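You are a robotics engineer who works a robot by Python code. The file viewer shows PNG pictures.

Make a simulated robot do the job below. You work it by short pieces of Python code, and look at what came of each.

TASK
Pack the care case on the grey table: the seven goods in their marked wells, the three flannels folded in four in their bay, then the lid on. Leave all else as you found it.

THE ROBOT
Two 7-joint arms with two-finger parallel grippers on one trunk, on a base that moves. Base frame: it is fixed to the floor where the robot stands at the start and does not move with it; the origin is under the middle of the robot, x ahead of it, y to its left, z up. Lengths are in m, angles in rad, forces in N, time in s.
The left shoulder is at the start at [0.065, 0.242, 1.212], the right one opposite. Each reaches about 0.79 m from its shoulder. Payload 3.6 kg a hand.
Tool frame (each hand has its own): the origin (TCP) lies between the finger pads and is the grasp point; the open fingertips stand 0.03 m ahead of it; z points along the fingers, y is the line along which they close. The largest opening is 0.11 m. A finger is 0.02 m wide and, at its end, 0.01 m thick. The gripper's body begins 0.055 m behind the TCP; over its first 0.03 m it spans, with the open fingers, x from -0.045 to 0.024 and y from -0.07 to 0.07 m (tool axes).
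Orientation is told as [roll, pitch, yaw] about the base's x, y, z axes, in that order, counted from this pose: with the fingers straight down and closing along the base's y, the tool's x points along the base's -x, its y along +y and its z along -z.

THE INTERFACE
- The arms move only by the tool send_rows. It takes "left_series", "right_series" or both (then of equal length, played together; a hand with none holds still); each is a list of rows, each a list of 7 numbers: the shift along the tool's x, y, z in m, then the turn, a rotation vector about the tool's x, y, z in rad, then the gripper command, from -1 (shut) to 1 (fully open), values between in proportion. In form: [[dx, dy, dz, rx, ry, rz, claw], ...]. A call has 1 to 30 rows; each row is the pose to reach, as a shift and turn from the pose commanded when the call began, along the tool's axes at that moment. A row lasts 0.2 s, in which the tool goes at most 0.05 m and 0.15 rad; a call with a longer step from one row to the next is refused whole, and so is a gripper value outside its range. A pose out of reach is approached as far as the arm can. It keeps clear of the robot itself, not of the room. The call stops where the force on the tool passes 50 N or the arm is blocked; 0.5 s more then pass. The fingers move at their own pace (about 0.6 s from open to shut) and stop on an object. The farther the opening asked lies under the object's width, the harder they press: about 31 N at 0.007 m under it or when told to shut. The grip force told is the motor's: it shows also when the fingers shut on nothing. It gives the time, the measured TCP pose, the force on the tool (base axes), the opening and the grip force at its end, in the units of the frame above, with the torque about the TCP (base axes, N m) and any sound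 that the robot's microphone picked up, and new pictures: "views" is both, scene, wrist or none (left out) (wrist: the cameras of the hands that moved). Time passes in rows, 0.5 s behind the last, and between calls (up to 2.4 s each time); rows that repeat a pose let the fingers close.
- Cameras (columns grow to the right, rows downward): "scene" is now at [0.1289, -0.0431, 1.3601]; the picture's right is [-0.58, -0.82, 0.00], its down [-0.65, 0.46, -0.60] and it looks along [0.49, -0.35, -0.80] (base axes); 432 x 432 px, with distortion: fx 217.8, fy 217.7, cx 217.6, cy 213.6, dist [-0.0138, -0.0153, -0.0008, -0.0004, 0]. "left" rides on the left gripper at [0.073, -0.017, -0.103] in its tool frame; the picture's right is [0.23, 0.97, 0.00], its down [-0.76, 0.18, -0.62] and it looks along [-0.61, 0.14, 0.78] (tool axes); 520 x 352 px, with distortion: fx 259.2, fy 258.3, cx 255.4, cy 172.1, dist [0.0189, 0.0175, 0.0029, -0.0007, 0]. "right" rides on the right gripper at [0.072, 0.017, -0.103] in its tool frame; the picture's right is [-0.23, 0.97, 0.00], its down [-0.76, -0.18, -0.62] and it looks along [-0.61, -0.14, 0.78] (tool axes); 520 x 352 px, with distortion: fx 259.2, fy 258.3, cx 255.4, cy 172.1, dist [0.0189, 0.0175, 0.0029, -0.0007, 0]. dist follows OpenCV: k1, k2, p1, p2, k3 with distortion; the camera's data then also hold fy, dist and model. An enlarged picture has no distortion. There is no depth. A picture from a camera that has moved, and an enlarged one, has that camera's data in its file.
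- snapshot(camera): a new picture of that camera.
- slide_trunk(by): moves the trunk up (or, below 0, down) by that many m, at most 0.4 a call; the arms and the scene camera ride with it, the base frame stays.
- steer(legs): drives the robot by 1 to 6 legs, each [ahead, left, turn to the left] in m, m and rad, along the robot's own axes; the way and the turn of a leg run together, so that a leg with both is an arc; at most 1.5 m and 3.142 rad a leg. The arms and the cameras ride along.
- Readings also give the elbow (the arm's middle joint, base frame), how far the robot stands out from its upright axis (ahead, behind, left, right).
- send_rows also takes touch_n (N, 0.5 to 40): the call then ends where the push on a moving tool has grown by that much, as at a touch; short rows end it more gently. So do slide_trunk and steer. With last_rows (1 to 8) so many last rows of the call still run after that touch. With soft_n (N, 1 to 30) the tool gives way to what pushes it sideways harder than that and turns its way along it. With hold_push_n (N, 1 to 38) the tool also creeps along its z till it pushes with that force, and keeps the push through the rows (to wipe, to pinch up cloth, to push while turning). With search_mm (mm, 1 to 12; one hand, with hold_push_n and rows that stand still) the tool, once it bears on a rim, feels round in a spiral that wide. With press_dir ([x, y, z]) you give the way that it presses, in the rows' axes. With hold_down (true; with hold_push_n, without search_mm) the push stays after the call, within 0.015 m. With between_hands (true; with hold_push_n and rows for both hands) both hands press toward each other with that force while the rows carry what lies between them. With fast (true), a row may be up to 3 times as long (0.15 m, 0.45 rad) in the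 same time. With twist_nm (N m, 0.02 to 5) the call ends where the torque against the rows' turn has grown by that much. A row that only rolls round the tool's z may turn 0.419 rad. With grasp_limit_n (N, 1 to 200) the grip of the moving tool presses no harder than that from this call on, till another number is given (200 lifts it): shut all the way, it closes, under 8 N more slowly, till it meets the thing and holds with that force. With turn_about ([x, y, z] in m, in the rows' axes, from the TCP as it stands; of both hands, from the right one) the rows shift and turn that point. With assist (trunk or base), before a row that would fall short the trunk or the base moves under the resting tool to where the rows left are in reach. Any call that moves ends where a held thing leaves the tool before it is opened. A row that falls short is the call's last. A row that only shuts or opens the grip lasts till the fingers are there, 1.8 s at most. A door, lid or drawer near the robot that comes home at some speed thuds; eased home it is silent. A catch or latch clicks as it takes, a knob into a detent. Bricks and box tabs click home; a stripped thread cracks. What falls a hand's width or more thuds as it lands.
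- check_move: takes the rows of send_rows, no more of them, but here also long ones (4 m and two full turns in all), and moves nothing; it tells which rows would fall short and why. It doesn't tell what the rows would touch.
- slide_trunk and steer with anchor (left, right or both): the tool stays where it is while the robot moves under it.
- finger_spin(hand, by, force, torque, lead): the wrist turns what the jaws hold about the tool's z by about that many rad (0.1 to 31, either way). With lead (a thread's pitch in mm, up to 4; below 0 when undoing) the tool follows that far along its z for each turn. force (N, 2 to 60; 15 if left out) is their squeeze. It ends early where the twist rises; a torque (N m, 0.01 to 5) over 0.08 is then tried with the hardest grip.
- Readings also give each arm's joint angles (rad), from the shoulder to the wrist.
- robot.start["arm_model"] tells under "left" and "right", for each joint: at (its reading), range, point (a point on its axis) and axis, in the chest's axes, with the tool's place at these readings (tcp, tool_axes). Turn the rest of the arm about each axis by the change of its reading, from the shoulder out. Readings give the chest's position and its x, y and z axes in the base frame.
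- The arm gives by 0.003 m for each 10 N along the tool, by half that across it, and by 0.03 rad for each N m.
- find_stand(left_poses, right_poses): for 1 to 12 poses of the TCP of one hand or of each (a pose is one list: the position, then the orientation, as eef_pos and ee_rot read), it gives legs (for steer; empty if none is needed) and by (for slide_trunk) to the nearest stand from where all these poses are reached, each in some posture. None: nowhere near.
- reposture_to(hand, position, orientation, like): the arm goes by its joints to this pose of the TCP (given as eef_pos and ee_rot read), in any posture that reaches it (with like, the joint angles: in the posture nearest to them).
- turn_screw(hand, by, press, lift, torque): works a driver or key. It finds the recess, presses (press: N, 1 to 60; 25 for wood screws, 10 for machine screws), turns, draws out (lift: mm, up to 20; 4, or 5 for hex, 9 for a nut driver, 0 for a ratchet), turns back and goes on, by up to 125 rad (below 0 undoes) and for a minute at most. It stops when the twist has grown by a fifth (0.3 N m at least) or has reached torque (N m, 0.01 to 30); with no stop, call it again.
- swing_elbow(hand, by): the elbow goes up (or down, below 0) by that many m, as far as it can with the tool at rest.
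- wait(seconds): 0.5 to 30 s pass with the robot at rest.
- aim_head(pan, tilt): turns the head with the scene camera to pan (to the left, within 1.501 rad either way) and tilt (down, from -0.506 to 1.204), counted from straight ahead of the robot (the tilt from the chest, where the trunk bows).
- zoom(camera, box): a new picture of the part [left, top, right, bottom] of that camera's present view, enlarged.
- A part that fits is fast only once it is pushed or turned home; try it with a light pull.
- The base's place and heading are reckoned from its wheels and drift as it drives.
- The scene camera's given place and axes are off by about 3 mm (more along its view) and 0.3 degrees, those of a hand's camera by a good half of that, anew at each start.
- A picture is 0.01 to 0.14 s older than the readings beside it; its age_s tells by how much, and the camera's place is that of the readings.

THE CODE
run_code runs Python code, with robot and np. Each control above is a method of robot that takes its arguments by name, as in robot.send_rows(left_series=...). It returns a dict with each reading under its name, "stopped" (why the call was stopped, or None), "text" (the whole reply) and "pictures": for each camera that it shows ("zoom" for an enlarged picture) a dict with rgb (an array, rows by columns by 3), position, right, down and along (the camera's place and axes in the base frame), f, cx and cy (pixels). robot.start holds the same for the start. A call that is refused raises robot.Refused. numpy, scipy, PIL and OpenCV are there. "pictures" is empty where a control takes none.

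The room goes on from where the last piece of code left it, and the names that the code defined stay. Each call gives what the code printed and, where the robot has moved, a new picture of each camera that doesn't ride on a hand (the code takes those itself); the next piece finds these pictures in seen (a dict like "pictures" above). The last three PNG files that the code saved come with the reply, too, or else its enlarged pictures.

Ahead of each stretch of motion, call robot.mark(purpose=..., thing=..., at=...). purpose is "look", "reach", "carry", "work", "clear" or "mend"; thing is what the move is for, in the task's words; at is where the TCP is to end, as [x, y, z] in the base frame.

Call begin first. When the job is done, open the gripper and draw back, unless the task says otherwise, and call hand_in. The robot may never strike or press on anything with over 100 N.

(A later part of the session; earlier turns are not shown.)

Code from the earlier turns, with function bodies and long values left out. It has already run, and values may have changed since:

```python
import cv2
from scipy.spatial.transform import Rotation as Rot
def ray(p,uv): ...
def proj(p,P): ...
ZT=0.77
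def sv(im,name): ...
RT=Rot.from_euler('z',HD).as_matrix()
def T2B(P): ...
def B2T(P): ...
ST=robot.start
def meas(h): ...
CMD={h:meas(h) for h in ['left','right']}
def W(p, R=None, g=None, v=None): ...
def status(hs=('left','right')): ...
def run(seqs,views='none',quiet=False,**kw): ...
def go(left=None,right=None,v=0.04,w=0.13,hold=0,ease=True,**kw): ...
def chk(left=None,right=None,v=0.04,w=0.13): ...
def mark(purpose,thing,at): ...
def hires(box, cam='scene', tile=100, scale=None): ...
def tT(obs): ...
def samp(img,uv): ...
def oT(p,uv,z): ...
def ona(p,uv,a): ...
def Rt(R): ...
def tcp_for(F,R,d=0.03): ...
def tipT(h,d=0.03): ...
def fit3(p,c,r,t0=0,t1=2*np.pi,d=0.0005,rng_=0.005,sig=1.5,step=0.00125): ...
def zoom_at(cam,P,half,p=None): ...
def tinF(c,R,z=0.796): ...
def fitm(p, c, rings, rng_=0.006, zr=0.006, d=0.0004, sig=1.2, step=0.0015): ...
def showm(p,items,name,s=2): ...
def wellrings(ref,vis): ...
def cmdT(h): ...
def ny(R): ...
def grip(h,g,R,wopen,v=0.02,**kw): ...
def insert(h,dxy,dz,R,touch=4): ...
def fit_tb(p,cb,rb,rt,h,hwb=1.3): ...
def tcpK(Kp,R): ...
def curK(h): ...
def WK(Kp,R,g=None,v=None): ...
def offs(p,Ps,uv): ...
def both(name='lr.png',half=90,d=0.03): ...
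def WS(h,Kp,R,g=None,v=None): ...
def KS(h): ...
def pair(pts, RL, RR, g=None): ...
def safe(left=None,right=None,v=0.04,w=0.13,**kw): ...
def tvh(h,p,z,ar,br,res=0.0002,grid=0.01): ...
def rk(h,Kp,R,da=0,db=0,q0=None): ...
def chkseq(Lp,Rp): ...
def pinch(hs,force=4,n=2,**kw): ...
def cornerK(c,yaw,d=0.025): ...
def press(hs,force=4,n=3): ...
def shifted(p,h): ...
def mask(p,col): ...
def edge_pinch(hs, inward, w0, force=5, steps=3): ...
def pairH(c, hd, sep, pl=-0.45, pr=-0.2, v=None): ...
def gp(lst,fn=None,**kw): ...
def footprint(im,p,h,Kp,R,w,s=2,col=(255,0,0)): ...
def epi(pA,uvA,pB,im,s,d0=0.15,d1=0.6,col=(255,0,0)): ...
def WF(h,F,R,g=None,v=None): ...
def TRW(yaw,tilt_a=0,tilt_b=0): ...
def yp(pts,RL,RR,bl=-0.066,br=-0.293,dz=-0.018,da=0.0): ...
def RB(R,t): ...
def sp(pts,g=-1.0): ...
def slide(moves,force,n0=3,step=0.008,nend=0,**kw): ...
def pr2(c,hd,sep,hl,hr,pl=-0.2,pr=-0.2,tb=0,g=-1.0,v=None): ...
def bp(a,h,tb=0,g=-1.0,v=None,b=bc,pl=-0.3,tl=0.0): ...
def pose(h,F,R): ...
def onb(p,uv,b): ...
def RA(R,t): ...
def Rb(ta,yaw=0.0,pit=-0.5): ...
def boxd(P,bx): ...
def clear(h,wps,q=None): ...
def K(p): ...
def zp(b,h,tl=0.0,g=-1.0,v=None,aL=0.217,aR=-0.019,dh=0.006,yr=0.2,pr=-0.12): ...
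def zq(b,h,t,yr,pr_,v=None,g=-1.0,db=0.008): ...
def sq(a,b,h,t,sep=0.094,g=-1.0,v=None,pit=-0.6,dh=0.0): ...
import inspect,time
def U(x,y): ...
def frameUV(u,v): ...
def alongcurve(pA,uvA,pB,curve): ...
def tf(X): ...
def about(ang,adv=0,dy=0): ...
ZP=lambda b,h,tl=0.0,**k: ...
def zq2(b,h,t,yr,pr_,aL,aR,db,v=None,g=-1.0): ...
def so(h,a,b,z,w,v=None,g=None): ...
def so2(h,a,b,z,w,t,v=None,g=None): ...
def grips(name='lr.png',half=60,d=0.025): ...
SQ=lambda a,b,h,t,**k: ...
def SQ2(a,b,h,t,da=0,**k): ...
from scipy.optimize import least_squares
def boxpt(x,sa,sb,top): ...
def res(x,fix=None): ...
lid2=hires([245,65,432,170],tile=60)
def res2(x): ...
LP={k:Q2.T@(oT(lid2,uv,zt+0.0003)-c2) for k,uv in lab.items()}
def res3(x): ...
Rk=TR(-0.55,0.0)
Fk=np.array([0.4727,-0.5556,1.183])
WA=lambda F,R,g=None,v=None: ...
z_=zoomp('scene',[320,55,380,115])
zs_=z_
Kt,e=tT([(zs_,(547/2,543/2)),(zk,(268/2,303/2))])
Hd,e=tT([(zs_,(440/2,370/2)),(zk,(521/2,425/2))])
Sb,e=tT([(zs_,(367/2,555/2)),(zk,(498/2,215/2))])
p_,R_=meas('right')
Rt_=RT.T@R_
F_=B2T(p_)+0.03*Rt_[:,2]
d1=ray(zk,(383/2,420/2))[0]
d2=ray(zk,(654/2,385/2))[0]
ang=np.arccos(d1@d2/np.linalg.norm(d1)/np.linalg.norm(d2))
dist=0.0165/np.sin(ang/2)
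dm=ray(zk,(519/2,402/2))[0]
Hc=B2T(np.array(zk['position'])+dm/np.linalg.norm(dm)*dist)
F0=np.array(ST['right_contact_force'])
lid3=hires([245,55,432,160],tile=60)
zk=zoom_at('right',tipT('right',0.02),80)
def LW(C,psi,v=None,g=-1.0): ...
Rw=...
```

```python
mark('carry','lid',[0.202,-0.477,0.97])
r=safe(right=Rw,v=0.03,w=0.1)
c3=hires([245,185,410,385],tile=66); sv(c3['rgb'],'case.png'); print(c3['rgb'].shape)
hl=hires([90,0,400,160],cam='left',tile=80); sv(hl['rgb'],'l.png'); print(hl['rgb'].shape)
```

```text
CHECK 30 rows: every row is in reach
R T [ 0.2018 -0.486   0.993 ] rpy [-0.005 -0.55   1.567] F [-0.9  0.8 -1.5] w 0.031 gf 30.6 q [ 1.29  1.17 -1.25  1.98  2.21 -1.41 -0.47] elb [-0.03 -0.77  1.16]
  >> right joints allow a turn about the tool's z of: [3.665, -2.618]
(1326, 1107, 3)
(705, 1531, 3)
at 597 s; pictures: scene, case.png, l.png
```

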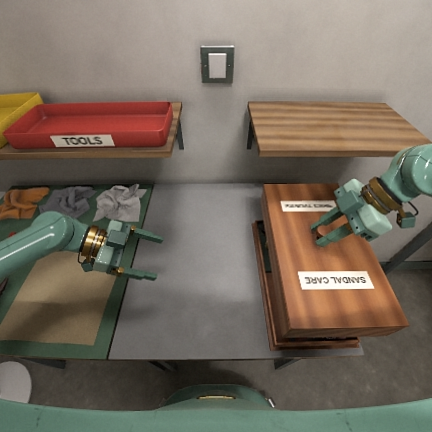

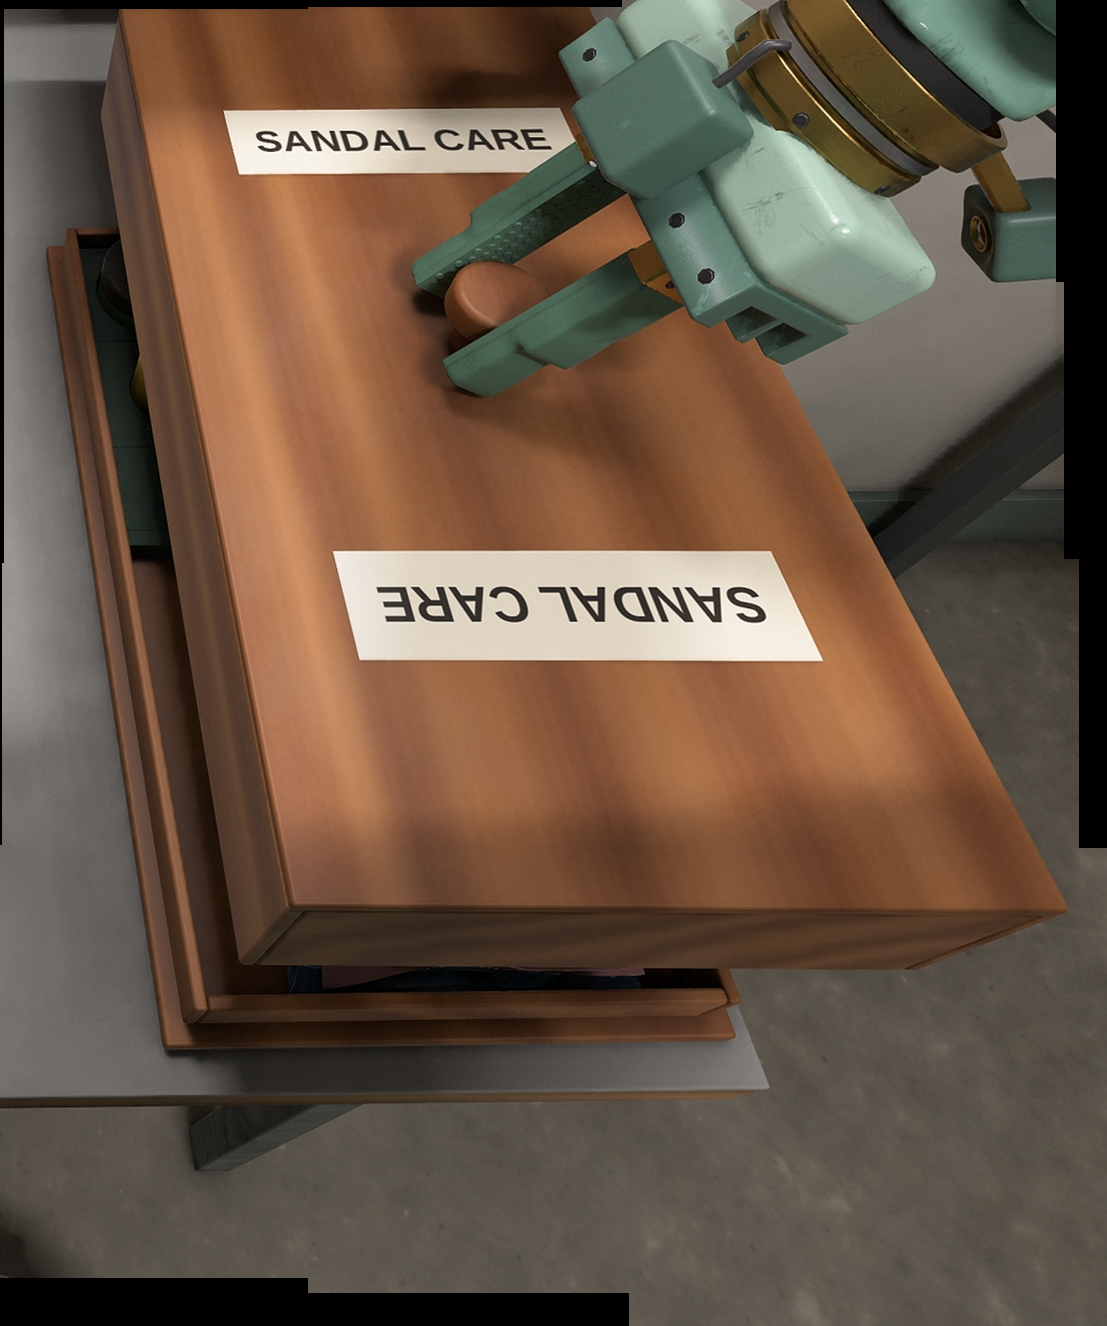

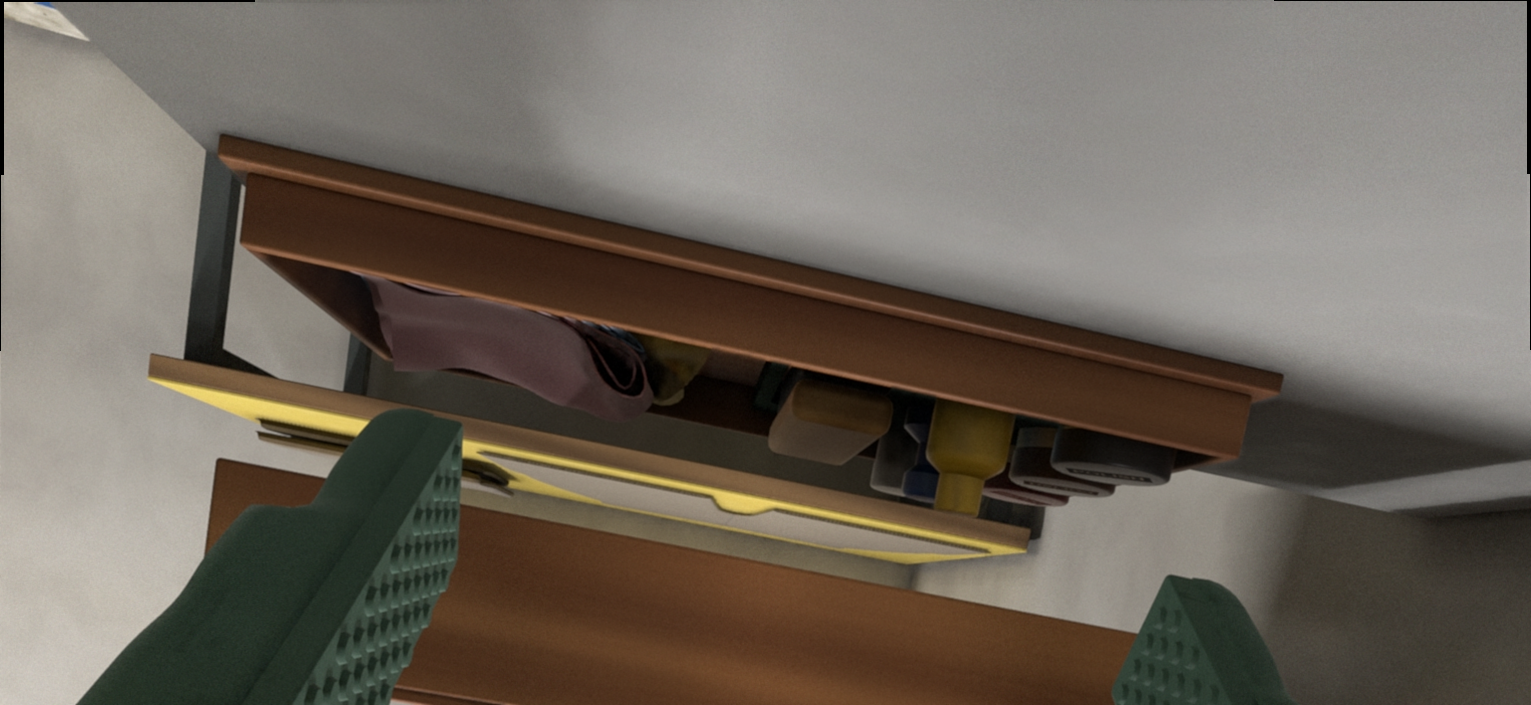

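```python
LA,LB,LH=0.3805,0.2128,0.0738
def lidpt(x,p): return x[:3]+Rot.from_rotvec(x[3:6]).as_matrix()@np.array(p)
def cor(sa,sb,top): return [sa*LA/2,sb*LB/2,0 if top else -LH]
def labp(k): p=LP[k]; return [-p[1],p[0],p[2]]
def casept(sa,sb,kind):
    c=np.array([0.2023,-0.4757,ZT]); Q=Rot.from_euler('z',0.0028).as_matrix()
    d={'wall':(0.3648/2,0.198/2,0.034),'wallb':(0.3648/2,0.198/2,0.008),'ledge':(0.380/2,0.2135/2,0.008),'foot':(0.380/2,0.2135/2,0.0)}[kind]
    return c+Q@np.array([sa*d[0],sb*d[1],d[2]])
def camadj(p,y):
    Q=Rot.from_rotvec(y[3:6]).as_matrix(); q=dict(p); q['position']=np.array(p['position'])+y[:3]
    for k in ('right','down','along'): q[k]=Q@np.array(p[k])
    return q
def linedist(p,A,B,uv):
    a=proj(p,T2B(A)); b=proj(p,T2B(B)); d=(b-a)/np.linalg.norm(b-a); w=np.array(uv)-a; return d[0]*w[1]-d[1]*w[0]
caseL=[((-1,1,'foot'),(221,134)),((-1,1,'ledge'),(219,156)),((1,1,'foot'),(1283,375)),((1,1,'ledge'),(1282,393)),((-1,1,'wall'),(240,244)),((1,1,'wall'),(1242,455)),((-1,1,'wallb'),(247,175)),((1,1,'wallb'),(1251,396)),((-1,-1,'wall'),(386,361))]
def fitlid(sc,so_,lc,lo_,ll_,cl_,x0):
    ls=shifted(lc,'left')
    def res(z):
        x,y=z[:6],z[6:]; q=camadj(ls,y); r=[]
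        for p,uv in so_: r+=list(proj(sc,T2B(lidpt(x,p)))-uv)
        for k,uv in cl_: r+=list(proj(q,T2B(casept(*k)))-uv)
        for p,uv in lo_: r+=list(proj(q,T2B(lidpt(x,p)))-uv)
        for uv in ll_: r.append(linedist(q,lidpt(x,cor(-1,1,0)),lidpt(x,cor(1,1,0)),uv))
        r+=list(y[:3]/0.004)+list(y[3:]/0.006)
        return np.array(r)
    s=least_squares(res,np.r_[x0,np.zeros(6)]); x=s.x[:6]
    print('lid',x.round(4),'cam',s.x[6:].round(4),'maxres',np.abs(s.fun).max().round(1),'rms',np.sqrt(np.mean(s.fun**2)).round(2))
    for sa,sb in ((-1,1),(-1,-1),(1,1),(1,-1)): print((sa,sb),'lid bottom - ledge corner',(lidpt(x,cor(sa,sb,0))-casept(sa,sb,'ledge')).round(4))
    return s
so3=[(cor(-1,1,1),(291,906)),(cor(-1,-1,1),(1067,911)),(cor(-1,1,0),(240,964)),(cor(-1,-1,0),(918,969)),(cor(1,1,0),(101,118)),
     (labp('Lfr'),(333,551)),(labp('Lnr'),(771,551)),(labp('Lnl'),(823,661)),(labp('Lfl'),(359,660)),(labp('Rfr'),(223,111)),(labp('Rfl'),(239,174))]
s3=fitlid(c3,so3,hl,[(cor(-1,1,0),(217,458))],[(700,552),(1135,634)],caseL,[0.2,-0.477,0.945,0,0,0]); print(s3.fun.round(1))
```

```text
lid [ 0.2074 -0.4887  0.9487 -0.0136 -0.0025 -0.0223] cam [-0.0028  0.0005  0.0044  0.0132 -0.0096 -0.0015] maxres 7.9 rms 3.25
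(-1, 1) lid bottom - ledge corner [ 0.0078 -0.0096  0.095 ]
(-1, -1) lid bottom - ledge corner [ 0.0024 -0.0089  0.0979]
(1, 1) lid bottom - ledge corner [ 0.0082 -0.0192  0.096 ]
(1, -1) lid bottom - ledge corner [ 0.0028 -0.0184  0.0989]
[ 7.9 -0.1  5.4  4.5  2.6  1.2 -2.6  5.1  2.8 -2.5 -3.9 -3.9 -0.8  1.  -2.  -0.2 -4.  -3.3 -5.5 -4.5 -3.8 -2.4 -2.1 -2.3 -2.8  1.2  3.4 -2.5 -0.6
  1.3  0.1  6.7 -5.1  7.6  2.  -4.1  1.4 -2.5  0.4  0.9  2.7 -1.3  3.   1.5 -0.7  0.1  1.1  2.2 -1.6 -0.2]
at 597 s; pictures: none, as the robot has not moved
```

```python
zk2=zoom_at('right',tipT('right',0.02),80)
sv(np.hstack([cv2.resize(zk['rgb'],None,fx=1.5,fy=1.5),cv2.resize(zk2['rgb'],None,fx=1.5,fy=1.5)]),'lr.png')
def res(z):
    x=z[:6]; la,lb,lh,y0,y1,xw=z[6:12]; r=[]
    pts=[([-la/2,lb/2,0],(291,906)),([-la/2,-lb/2,0],(1067,911)),([-la/2,lb/2,-lh],(240,964)),([-la/2,-lb/2,-lh],(918,969)),([la/2,lb/2,-lh],(101,118)),
         ([-y0,xw,0],(333,551)),([-y0,-xw,0],(771,551)),([-y1,-xw,0],(823,661)),([-y1,xw,0],(359,660)),([y1,xw,0],(223,111)),([y0,xw,0],(239,174)),([y1,-xw,0],(560,108))]
    for p,uv in pts: r+=list(proj(c3,T2B(lidpt(x,p)))-uv)
    x2_=z[12:18]
    pts=[([-la/2,-lb/2,0],(204,397)),([-la/2,lb/2,0],(109,156)),([la/2,lb/2,0],(1063,152)),([-la/2,-lb/2,-lh],(164,613)),([la/2,-lb/2,-lh],(1277,607)),([-la/2,lb/2,-lh],(84,350)),
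         ([-y1,xw,0],(306,184)),([-y0,xw,0],(403,184)),([-y0,-xw,0],(525,342)),([-y1,-xw,0],(410,342)),([y0,xw,0],(838,182)),([y1,xw,0],(935,181)),([y1,-xw,0],(1164,339)),([y0,-xw,0],(1050,340))]
    for p,uv in pts: r+=list(proj(lid2,T2B(x2_[:3]+Rot.from_rotvec(x2_[3:]).as_matrix()@Rot.from_euler('z',-np.pi/2).as_matrix()@np.array(p)))-uv)
    r.append((la-0.3805)/0.00005)
    return np.array(r)
s=least_squares(res,np.r_[s3.x[:6],0.3805,0.2128,0.0738,0.0835,0.121,0.072,0.4716,-0.5577,1.17,0,0,0]); print(s.x.round(4),np.sqrt(np.mean(s.fun**2))); print(s.fun.round(1)); zf=s.x
```

```text
[ 0.208  -0.4869  0.9497 -0.0318 -0.0045 -0.0216  0.3805  0.2122  0.0745  0.0836  0.1203  0.0713  0.4717 -0.5582  1.1701 -0.0017 -0.0039  0.001 ] 1.356974669617225
[ 1.5 -0.9  3.  -0.5  0.8  0.3 -2.4  0.9  1.8 -1.8 -1.9  0.6 -0.8 -0.2 -0.7 -0.3 -1.2  0.3  0.3  0.6 -0.1  1.3 -0.3 -0.5  4.1 -3.4  0.4 -1.1  1.4
 -1.7  0.3  1.8  2.3  0.8 -0.  -1.4 -0.5  0.9 -1.5  0.4 -1.4  0.8 -1.8  1.4  0.2  0.3 -1.1  0.8 -0.7  0.3 -1.7 -0.1  0. ]
at 597 s; pictures: lr.png
```

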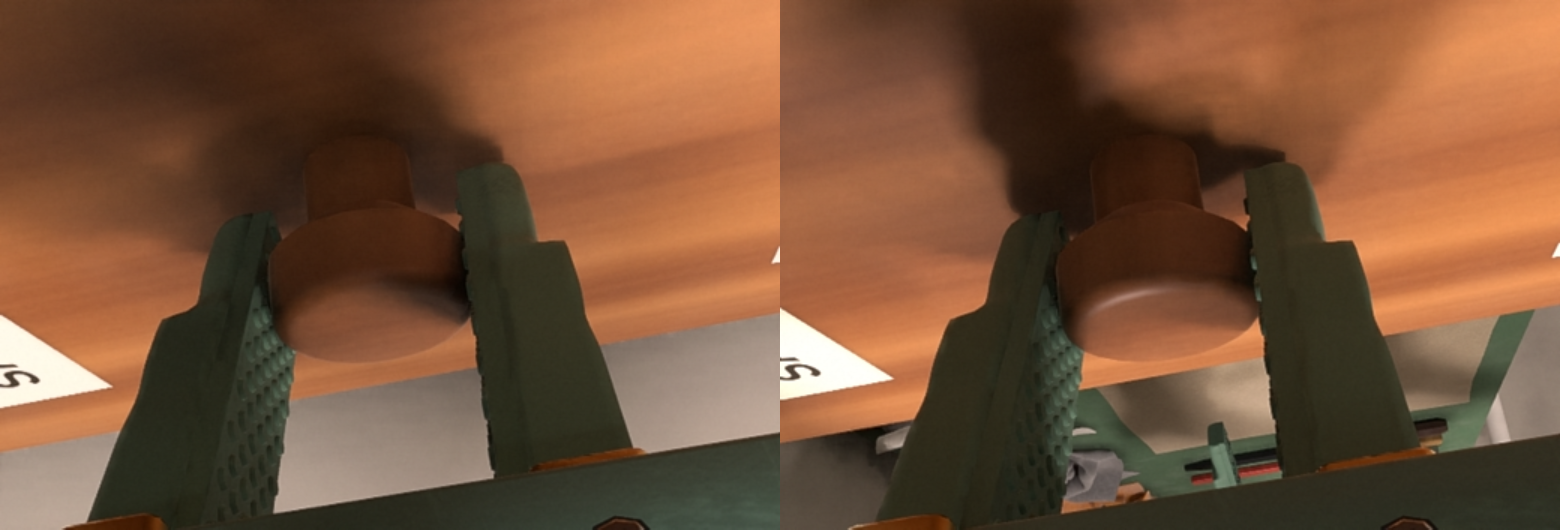

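```python
LA,LB,LH=zf[6:9]
def lidmove(x,target,rot,v=None,frac=1.0,dz=None):
    # x: lid pose seen; move the hand so that the lid's top centre goes to target and the lid turns by rot (rotvec, table frame)
    p,R=CMD['right']; pT=B2T(p); Q=Rot.from_rotvec(np.array(rot)*frac).as_matrix()
    C=pT+(RT.T@R)@CinT
    d=(np.array(target)-x[:3])*frac
    if dz is not None: d[2]=dz
    return W(C+d+Q@(pT-C),RT@Q@RT.T@R,-1.0,v)
CinT=(RT.T@Rk).T@(np.array([-0.0067,0,-0.0125]))+np.array([0,0,0.03])
x=zf[:6]; tgt=[0.2023,-0.4757,0.804+0.012+LH]; rot=[0.029,0.002,0.024]
Rw=[lidmove(x,tgt,rot,0.02,1.0,-0.025),lidmove(x,tgt,rot,0.015)]
mark('carry','lid',[0.202,-0.476,0.92])
r=safe(right=Rw)
c4=hires([245,190,400,365],tile=60); sv(c4['rgb'],'case.png'); print(c4['rgb'].shape)
hl=hires([90,10,400,160],cam='left',tile=80); sv(hl['rgb'],'l.png'); print(hl['rgb'].shape)
```

```text
CHECK 5 rows: every row is in reach
R T [ 0.1972 -0.4759  0.9327] rpy [ 0.007 -0.576  1.591] F [-0.6  0.8 -2. ] w 0.031 gf 30.9 q [ 1.15  1.12 -1.28  1.92  2.11 -1.29 -0.6 ] elb [-0.02 -0.76  1.13]
  >> right joints allow a turn about the tool's z of: [4.189, -2.443]
(1271, 1132, 3)
(661, 1529, 3)
at 599 s; pictures: scene, case.png, l.png
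```

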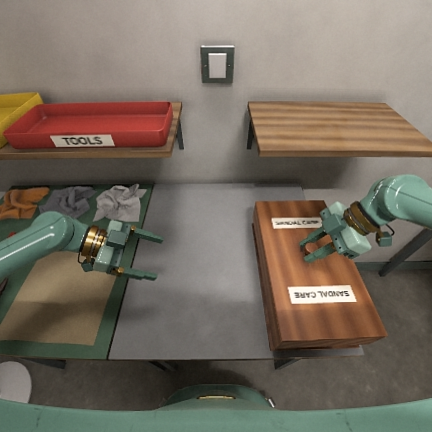

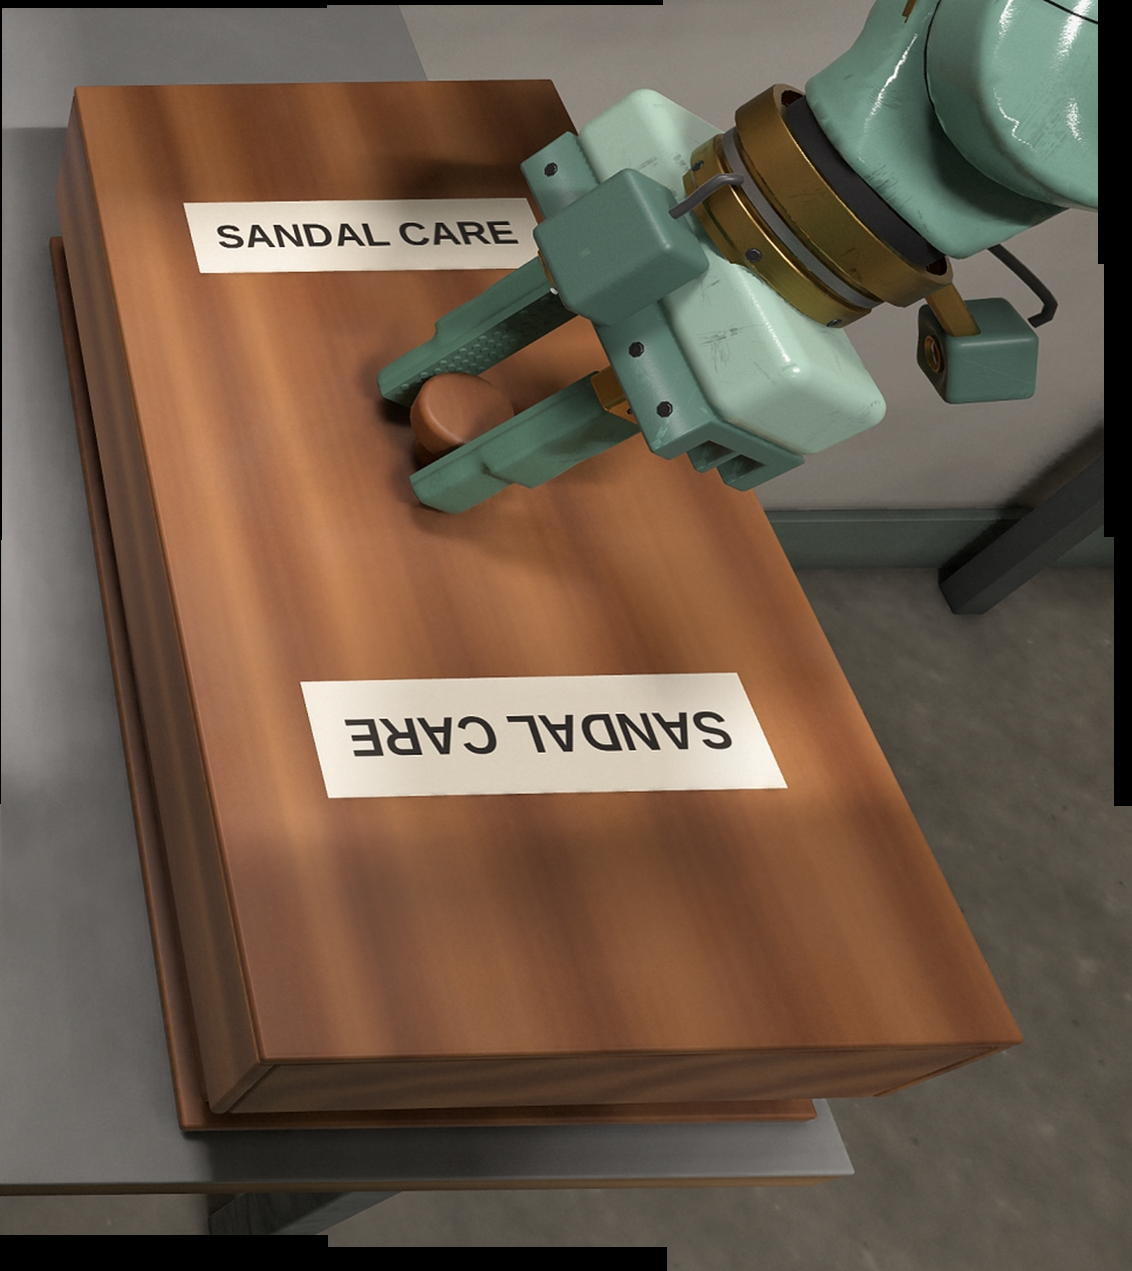

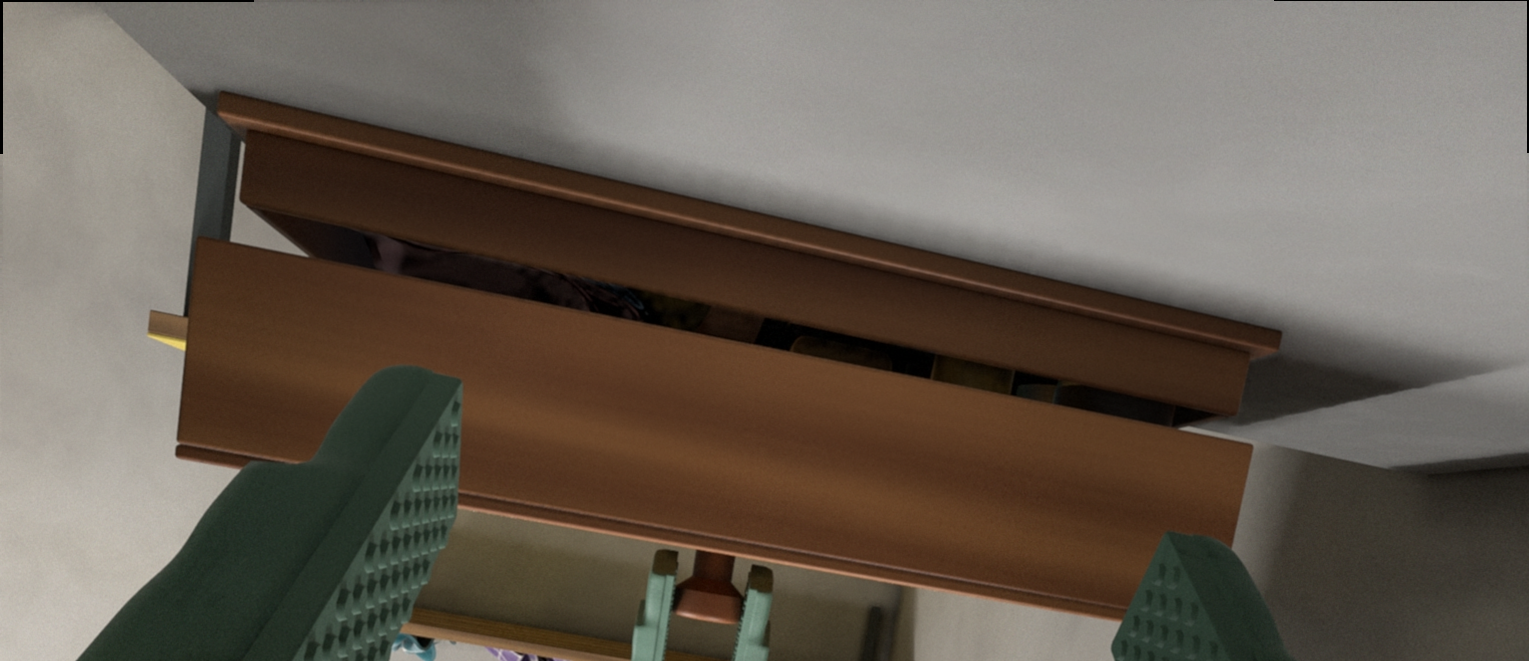

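```python
y0,y1,xw=zf[9:12]
so4=[(cor(1,1,1),(75,87)),(cor(1,-1,1),(552,79)),(cor(-1,1,1),(261,1060)),(cor(-1,-1,1),(1025,1041)),(cor(-1,1,0),(212,1112)),(cor(-1,-1,0),(881,1096)),
     ([y1,xw,0],(183,203)),([y1,-xw,0],(526,198)),([y0,xw,0],(200,273)),([-y0,xw,0],(300,682)),([-y0,-xw,0],(737,673)),([-y1,-xw,0],(788,787)),([-y1,xw,0],(329,798))]
caseL4=[((-1,1,'foot'),(219,91)),((-1,1,'ledge'),(218,112)),((1,1,'foot'),(1281,331)),((1,1,'ledge'),(1280,350)),((-1,1,'wall'),(239,199)),((1,1,'wall'),(1240,412)),((-1,1,'wallb'),(246,131)),((1,1,'wallb'),(1250,352))]
lo4=[(cor(-1,1,0),(198,237)),(cor(1,1,0),(1253,445)),(cor(-1,1,1),(175,457))]
s4=fitlid(c4,so4,hl,lo4,[],caseL4,[0.202,-0.476,0.89,0,0,0]); print(s4.fun.round(1))
def only(z): return np.concatenate([proj(c4,T2B(lidpt(z,p)))-uv for p,uv in so4])
s5=least_squares(only,s4.x[:6]); print('scene only',s5.x.round(4),np.sqrt(np.mean(s5.fun**2)).round(2))
for sa,sb in ((-1,1),(-1,-1),(1,1),(1,-1)): print((sa,sb),(lidpt(s5.x,cor(sa,sb,0))-casept(sa,sb,'ledge')).round(4))
for k,uv in [((-1,1,'ledge'),(180,1127)),((-1,-1,'ledge'),(816,1116)),((1,1,'ledge'),(50,238))]: print(k,(oT(c4,uv,ZT+0.008)-casept(*k)).round(4))
print(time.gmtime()[3:5]); status(['right'])
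```

```text
lid [ 0.2022 -0.4758  0.8894  0.0025  0.0094  0.0119] cam [ 0.0008  0.002   0.0053  0.0134 -0.0077 -0.0084] maxres 7.2 rms 2.23
(-1, 1) lid bottom - ledge corner [-0.002  -0.0023  0.039 ]
(-1, -1) lid bottom - ledge corner [-0.0001 -0.0011  0.0384]
(1, 1) lid bottom - ledge corner [-0.0016  0.0011  0.0354]
(1, -1) lid bottom - ledge corner [0.0004 0.0024 0.0348]
[ 0.9 -3.  -2.  -0.9  3.5 -0.5  1.1  1.6 -1.4  1.7  2.1  2.4 -0.1 -0.6 -0.7 -0.3 -0.1 -0.5 -1.  -1.1 -0.6 -0.1 -0.4  1.1 -1.9 -0.9 -0.7 -3.2 -2.5
  1.1  3.1 -2.6 -0.9  0.2  0.2  7.2 -5.5  6.5  2.3 -4.2  0.1 -2.6  0.6 -2.   1.8 -0.7  1.5  0.7  0.2  0.5  1.3  2.2 -1.3 -1.4]
scene only [ 0.2027 -0.4764  0.888  -0.0031  0.0068  0.0118] 1.16
(-1, 1) [-0.0013 -0.0033  0.0365]
(-1, -1) [ 0.0006 -0.002   0.0372]
(1, 1) [-0.0008  0.0001  0.0339]
(1, -1) [0.0011 0.0014 0.0346]
(-1, 1, 'ledge') [ 0.0005 -0.0003 -0.    ]
(-1, -1, 'ledge') [ 0.0014  0.0001 -0.    ]
(1, 1, 'ledge') [-0.0003 -0.0006 -0.    ]
(14, 16)
R T [ 0.1972 -0.4759  0.9327] rpy [ 0.007 -0.576  1.591] F [-0.6  0.8 -2. ] w 0.031 gf 30.9 q [ 1.15  1.12 -1.28  1.92  2.11 -1.29 -0.6 ] elb [-0.02 -0.76  1.13]
at 599 s; pictures: none, as the robot has not moved
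```

```python
x=(s4.x[:6]+s5.x)/2
tgt=[0.2025,-0.4755,0.804+0.006+LH]; rot=[0.0,-0.008,-0.0085]
mark('carry','lid',[0.202,-0.476,0.915])
r=safe(right=[lidmove(x,tgt,rot,0.004)])
c5=hires([245,190,400,365],tile=60); sv(c5['rgb'],'case.png'); print(c5['rgb'].shape)
hl5=hires([90,10,400,160],cam='left',tile=80); sv(hl5['rgb'],'l.png')
```

```text
CHECK 2 rows: every row is in reach
R T [ 0.1961 -0.4755  0.9285] rpy [-0.012 -0.576  1.591] F [-0.7  1.  -1.8] w 0.031 gf 30.9 q [ 1.13  1.13 -1.27  1.94  2.08 -1.26 -0.6 ] elb [-0.03 -0.76  1.13]
  >> right joints allow a turn about the tool's z of: [4.014, -2.443]
(1271, 1132, 3)
at 599 s; pictures: scene, case.png, l.png
```

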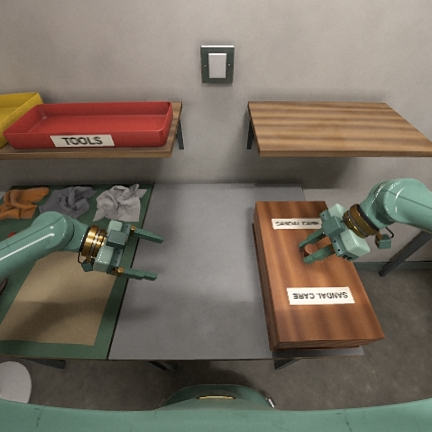

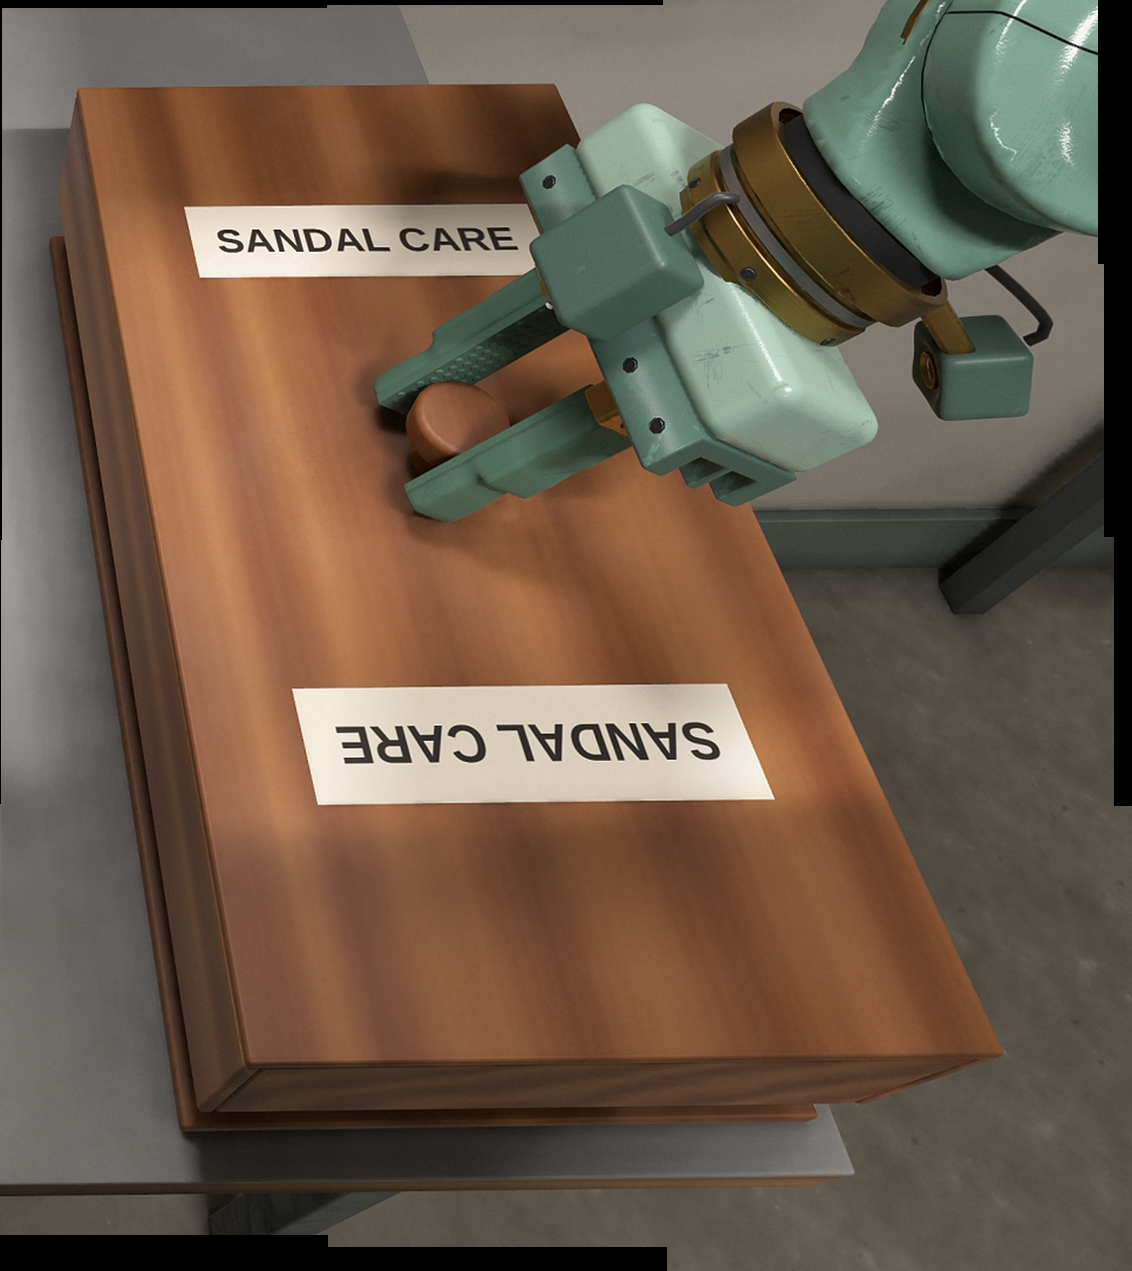

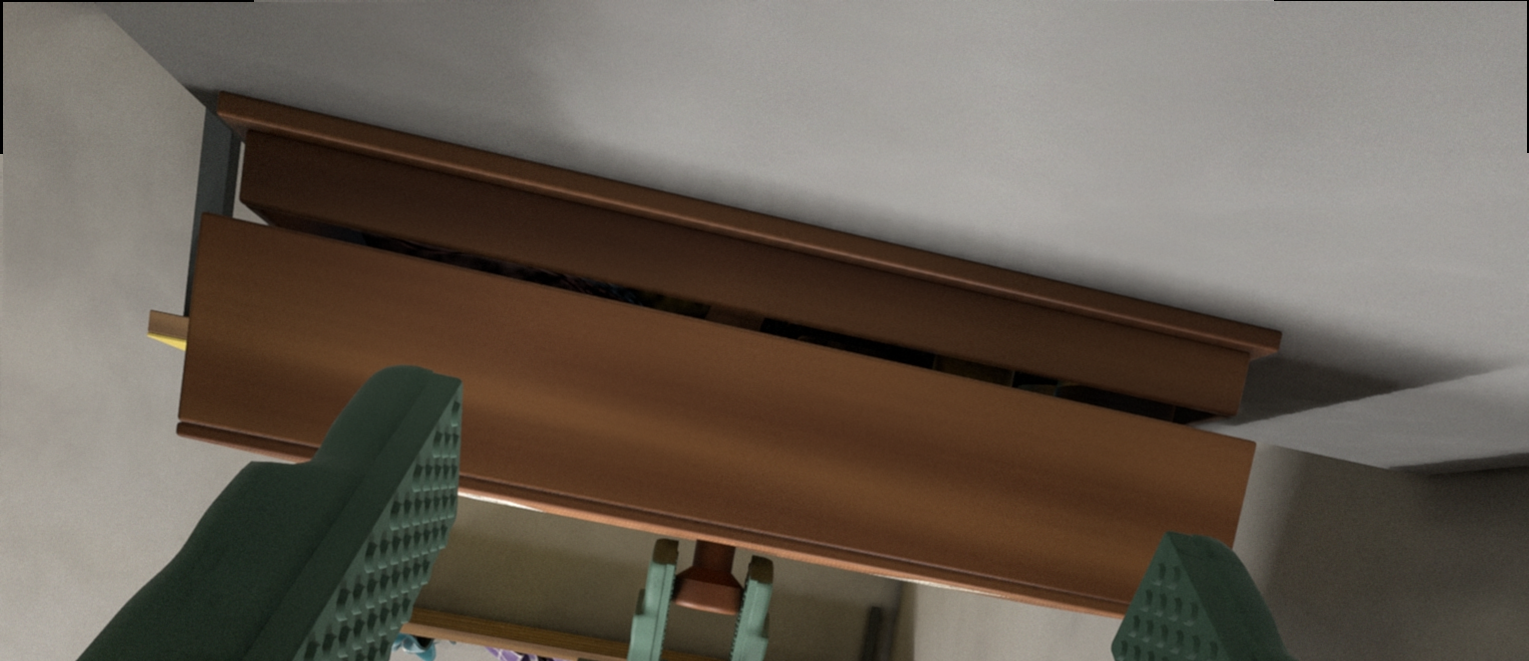

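```python
so5=[(cor(1,1,1),(78,89)),(cor(1,-1,1),(556,84)),(cor(-1,1,1),(245,1064)),(cor(-1,-1,1),(1005,1053)),(cor(-1,1,0),(198,1111)),(cor(-1,-1,0),(863,1103)),
     ([y1,xw,0],(184,207)),([y0,xw,0],(199,277)),([-y0,xw,0],(292,689)),([-y0,-xw,0],(727,684)),([-y1,-xw,0],(775,799)),([-y1,xw,0],(317,805))]
lo5=[(cor(-1,1,0),(202,212)),(cor(1,1,0),(1256,442)),(cor(-1,1,1),(176,435))]
s6=fitlid(c5,so5,hl5,lo5,[],caseL4,[0.202,-0.476,0.885,0,0,0])
s7=least_squares(lambda z:np.concatenate([proj(c5,T2B(lidpt(z,p)))-uv for p,uv in so5]),s6.x[:6]); print('scene only',s7.x.round(4),np.sqrt(np.mean(s7.fun**2)).round(2))
for sa,sb in ((-1,1),(-1,-1),(1,1),(1,-1)): print((sa,sb),(lidpt(s7.x,cor(sa,sb,0))-casept(sa,sb,'ledge')).round(4))
```

```text
lid [ 0.2015 -0.4753  0.885  -0.0001 -0.0057  0.0011] cam [ 0.0007  0.002   0.005   0.0127 -0.0081 -0.0081] maxres 7.2 rms 2.28
(-1, 1) lid bottom - ledge corner [-0.0004  0.0001  0.0315]
(-1, -1) lid bottom - ledge corner [-0.0008  0.0014  0.0315]
(1, 1) lid bottom - ledge corner [ 0.0001 -0.0005  0.0336]
(1, -1) lid bottom - ledge corner [-0.0003  0.0007  0.0337]
scene only [ 0.202  -0.4759  0.8837 -0.0057 -0.0077  0.0007] 1.33
(-1, 1) [ 0.0003 -0.0008  0.0292]
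(-1, -1) [-0.0002  0.0004  0.0304]
(1, 1) [ 0.0008 -0.0016  0.0321]
(1, -1) [ 0.0003 -0.0004  0.0333]
at 599 s; pictures: none, as the robot has not moved
```

```python
x=(s6.x[:6]+s7.x)/2
z0=meas('right')[0][2]
tgt=[0.2021,-0.4754,x[2]-0.038]; rot=[0.0,0.003,0.001]
mark('carry','lid',[0.196,-0.4755,0.896])
r=go(right=[lidmove(x,tgt,rot,0.005)],touch_n=3,ease=False)
print(r['stopped'],'sank',round(z0-meas('right')[0][2],4)); print(r['text'][-500:])
c6=hires([245,190,400,365],tile=60); sv(c6['rgb'],'case.png')
hl6=hires([90,10,400,160],cam='left',tile=80); sv(hl6['rgb'],'l.png')
```

```text
R T [ 0.1969 -0.4751  0.8967] rpy [-0.007 -0.577  1.591] F [-0.2 -0.3 -2.2] w 0.031 gf 31.5 q [ 1.07  1.1  -1.28  1.88  2.03 -1.2  -0.67] elb [-0.02 -0.75  1.12]
  >> right joints allow a turn about the tool's z of: [3.84, -2.443]
  >> stopped in row 8 (right hand): the force on the tool changed by as much as was asked; the commanded pose now lies on the row's line, as far along as the tool got
stopped in row 8 (right hand): the force on the tool changed by as much as was asked; the commanded pose now lies on the row's line, as far along as the tool got sank 0.0318
llow a turn about the tool's z of: [3.84, -2.443]
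trunk travel left (down, up): [-0.325, 0.438]
robot x, y, heading: [0.136, -0.1946, 0.273]
stands out: [0.48, 0.3, 0.57, 0.58]
chest position: [0.1806, -0.1815, 1.2117]
chest axes: [[0.9564, 0.2635, -0.1263], [-0.2656, 0.9641, 0.0], [0.1218, 0.0335, 0.992]]
head pan, tilt: [0.002, 0.848]
stopped in row 8 (right hand): the force on the tool changed by as much as was asked; the commanded pose now lies on the row's line, as far along as the tool got
at 602 s; pictures: scene, case.png, l.png
```

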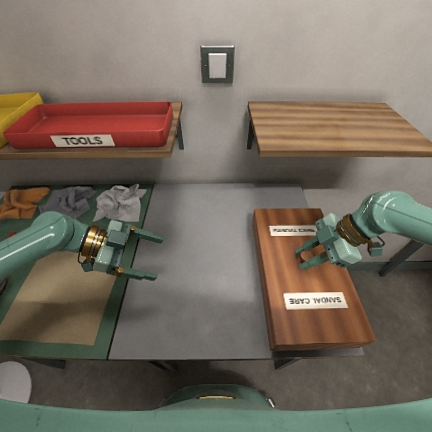

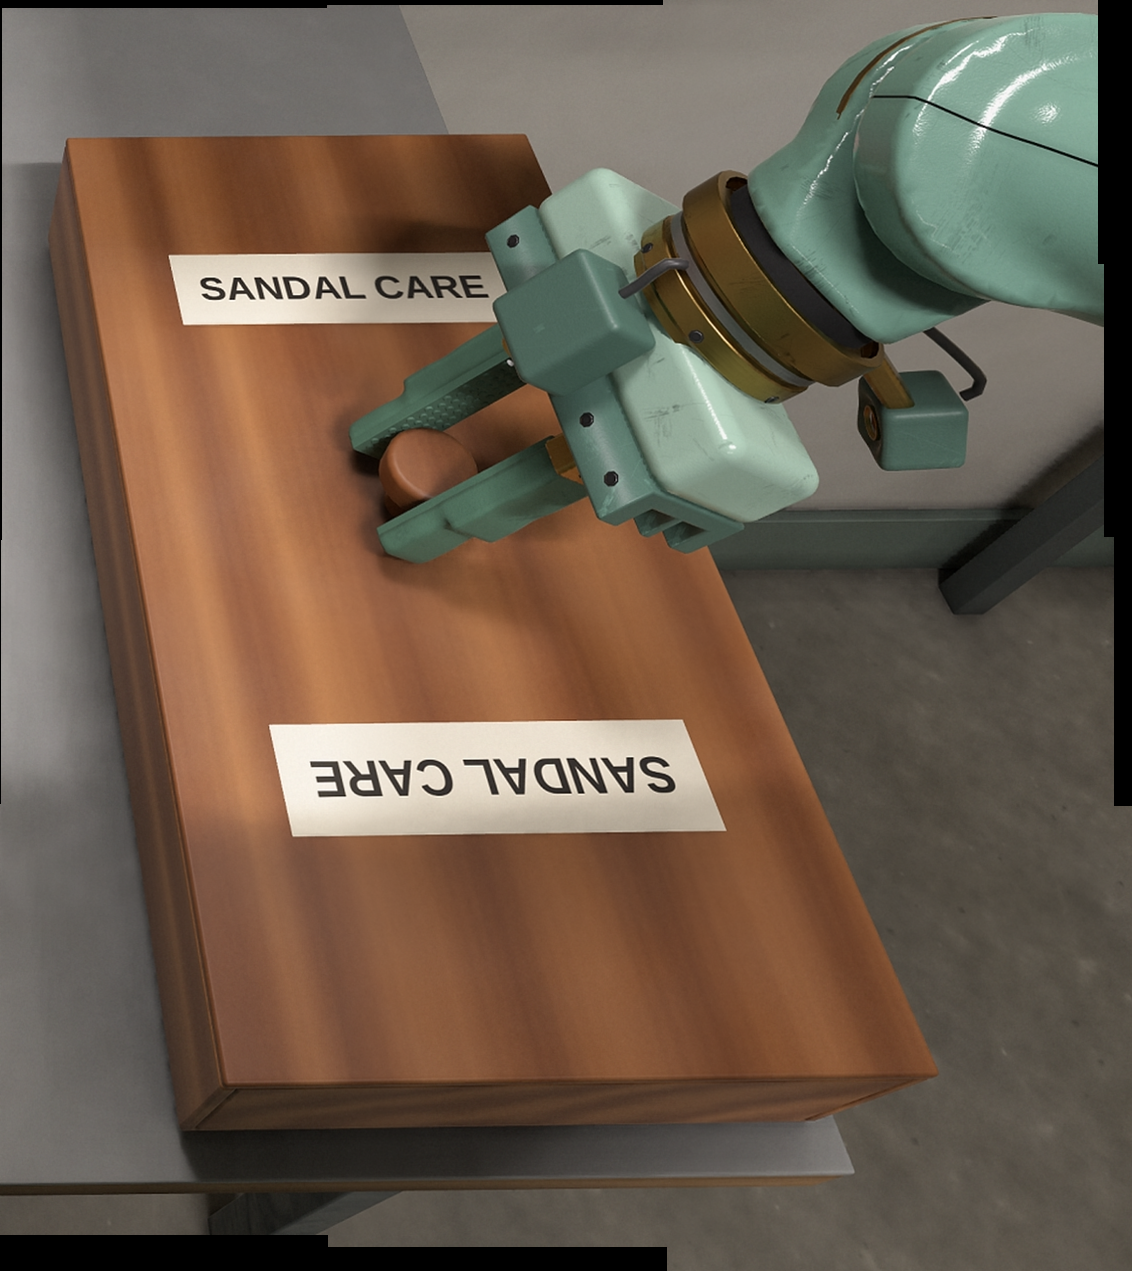

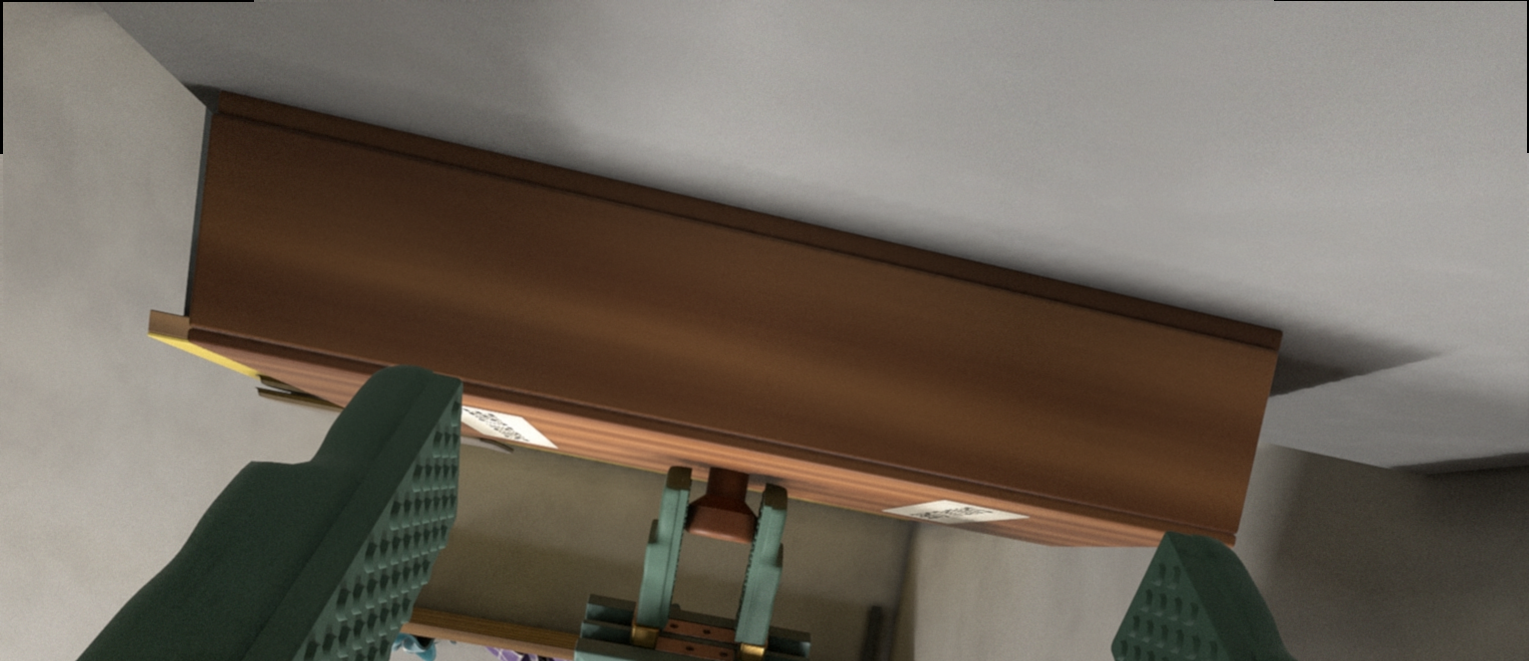

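```python
z1=meas('right')[0][2]
mark('work','lid',[0.197,-0.475,0.894])
p_,R_=CMD['right']; d=R_.T@np.array([0,0,-1.0])
r=run({'right':[(p_,R_,-1.0)]*5},hold_push_n=14,press_dir=[float(k) for k in d])
print('sank',round(z1-meas('right')[0][2],4),r['stopped'])
hl6=hires([90,10,400,160],cam='left',tile=80); sv(hl6['rgb'],'l.png')
```

```text
R T [ 0.1969 -0.4751  0.8967] rpy [-0.009 -0.581  1.592] F [ 0.2 -1.  10.4] w 0.031 gf 31.3 q [ 1.06  1.1  -1.28  1.88  2.03 -1.2  -0.67] elb [-0.03 -0.75  1.12]
  >> right joints allow a turn about the tool's z of: [3.84, -2.443]
sank 0.0 None
at 603 s; pictures: scene, l.png
```

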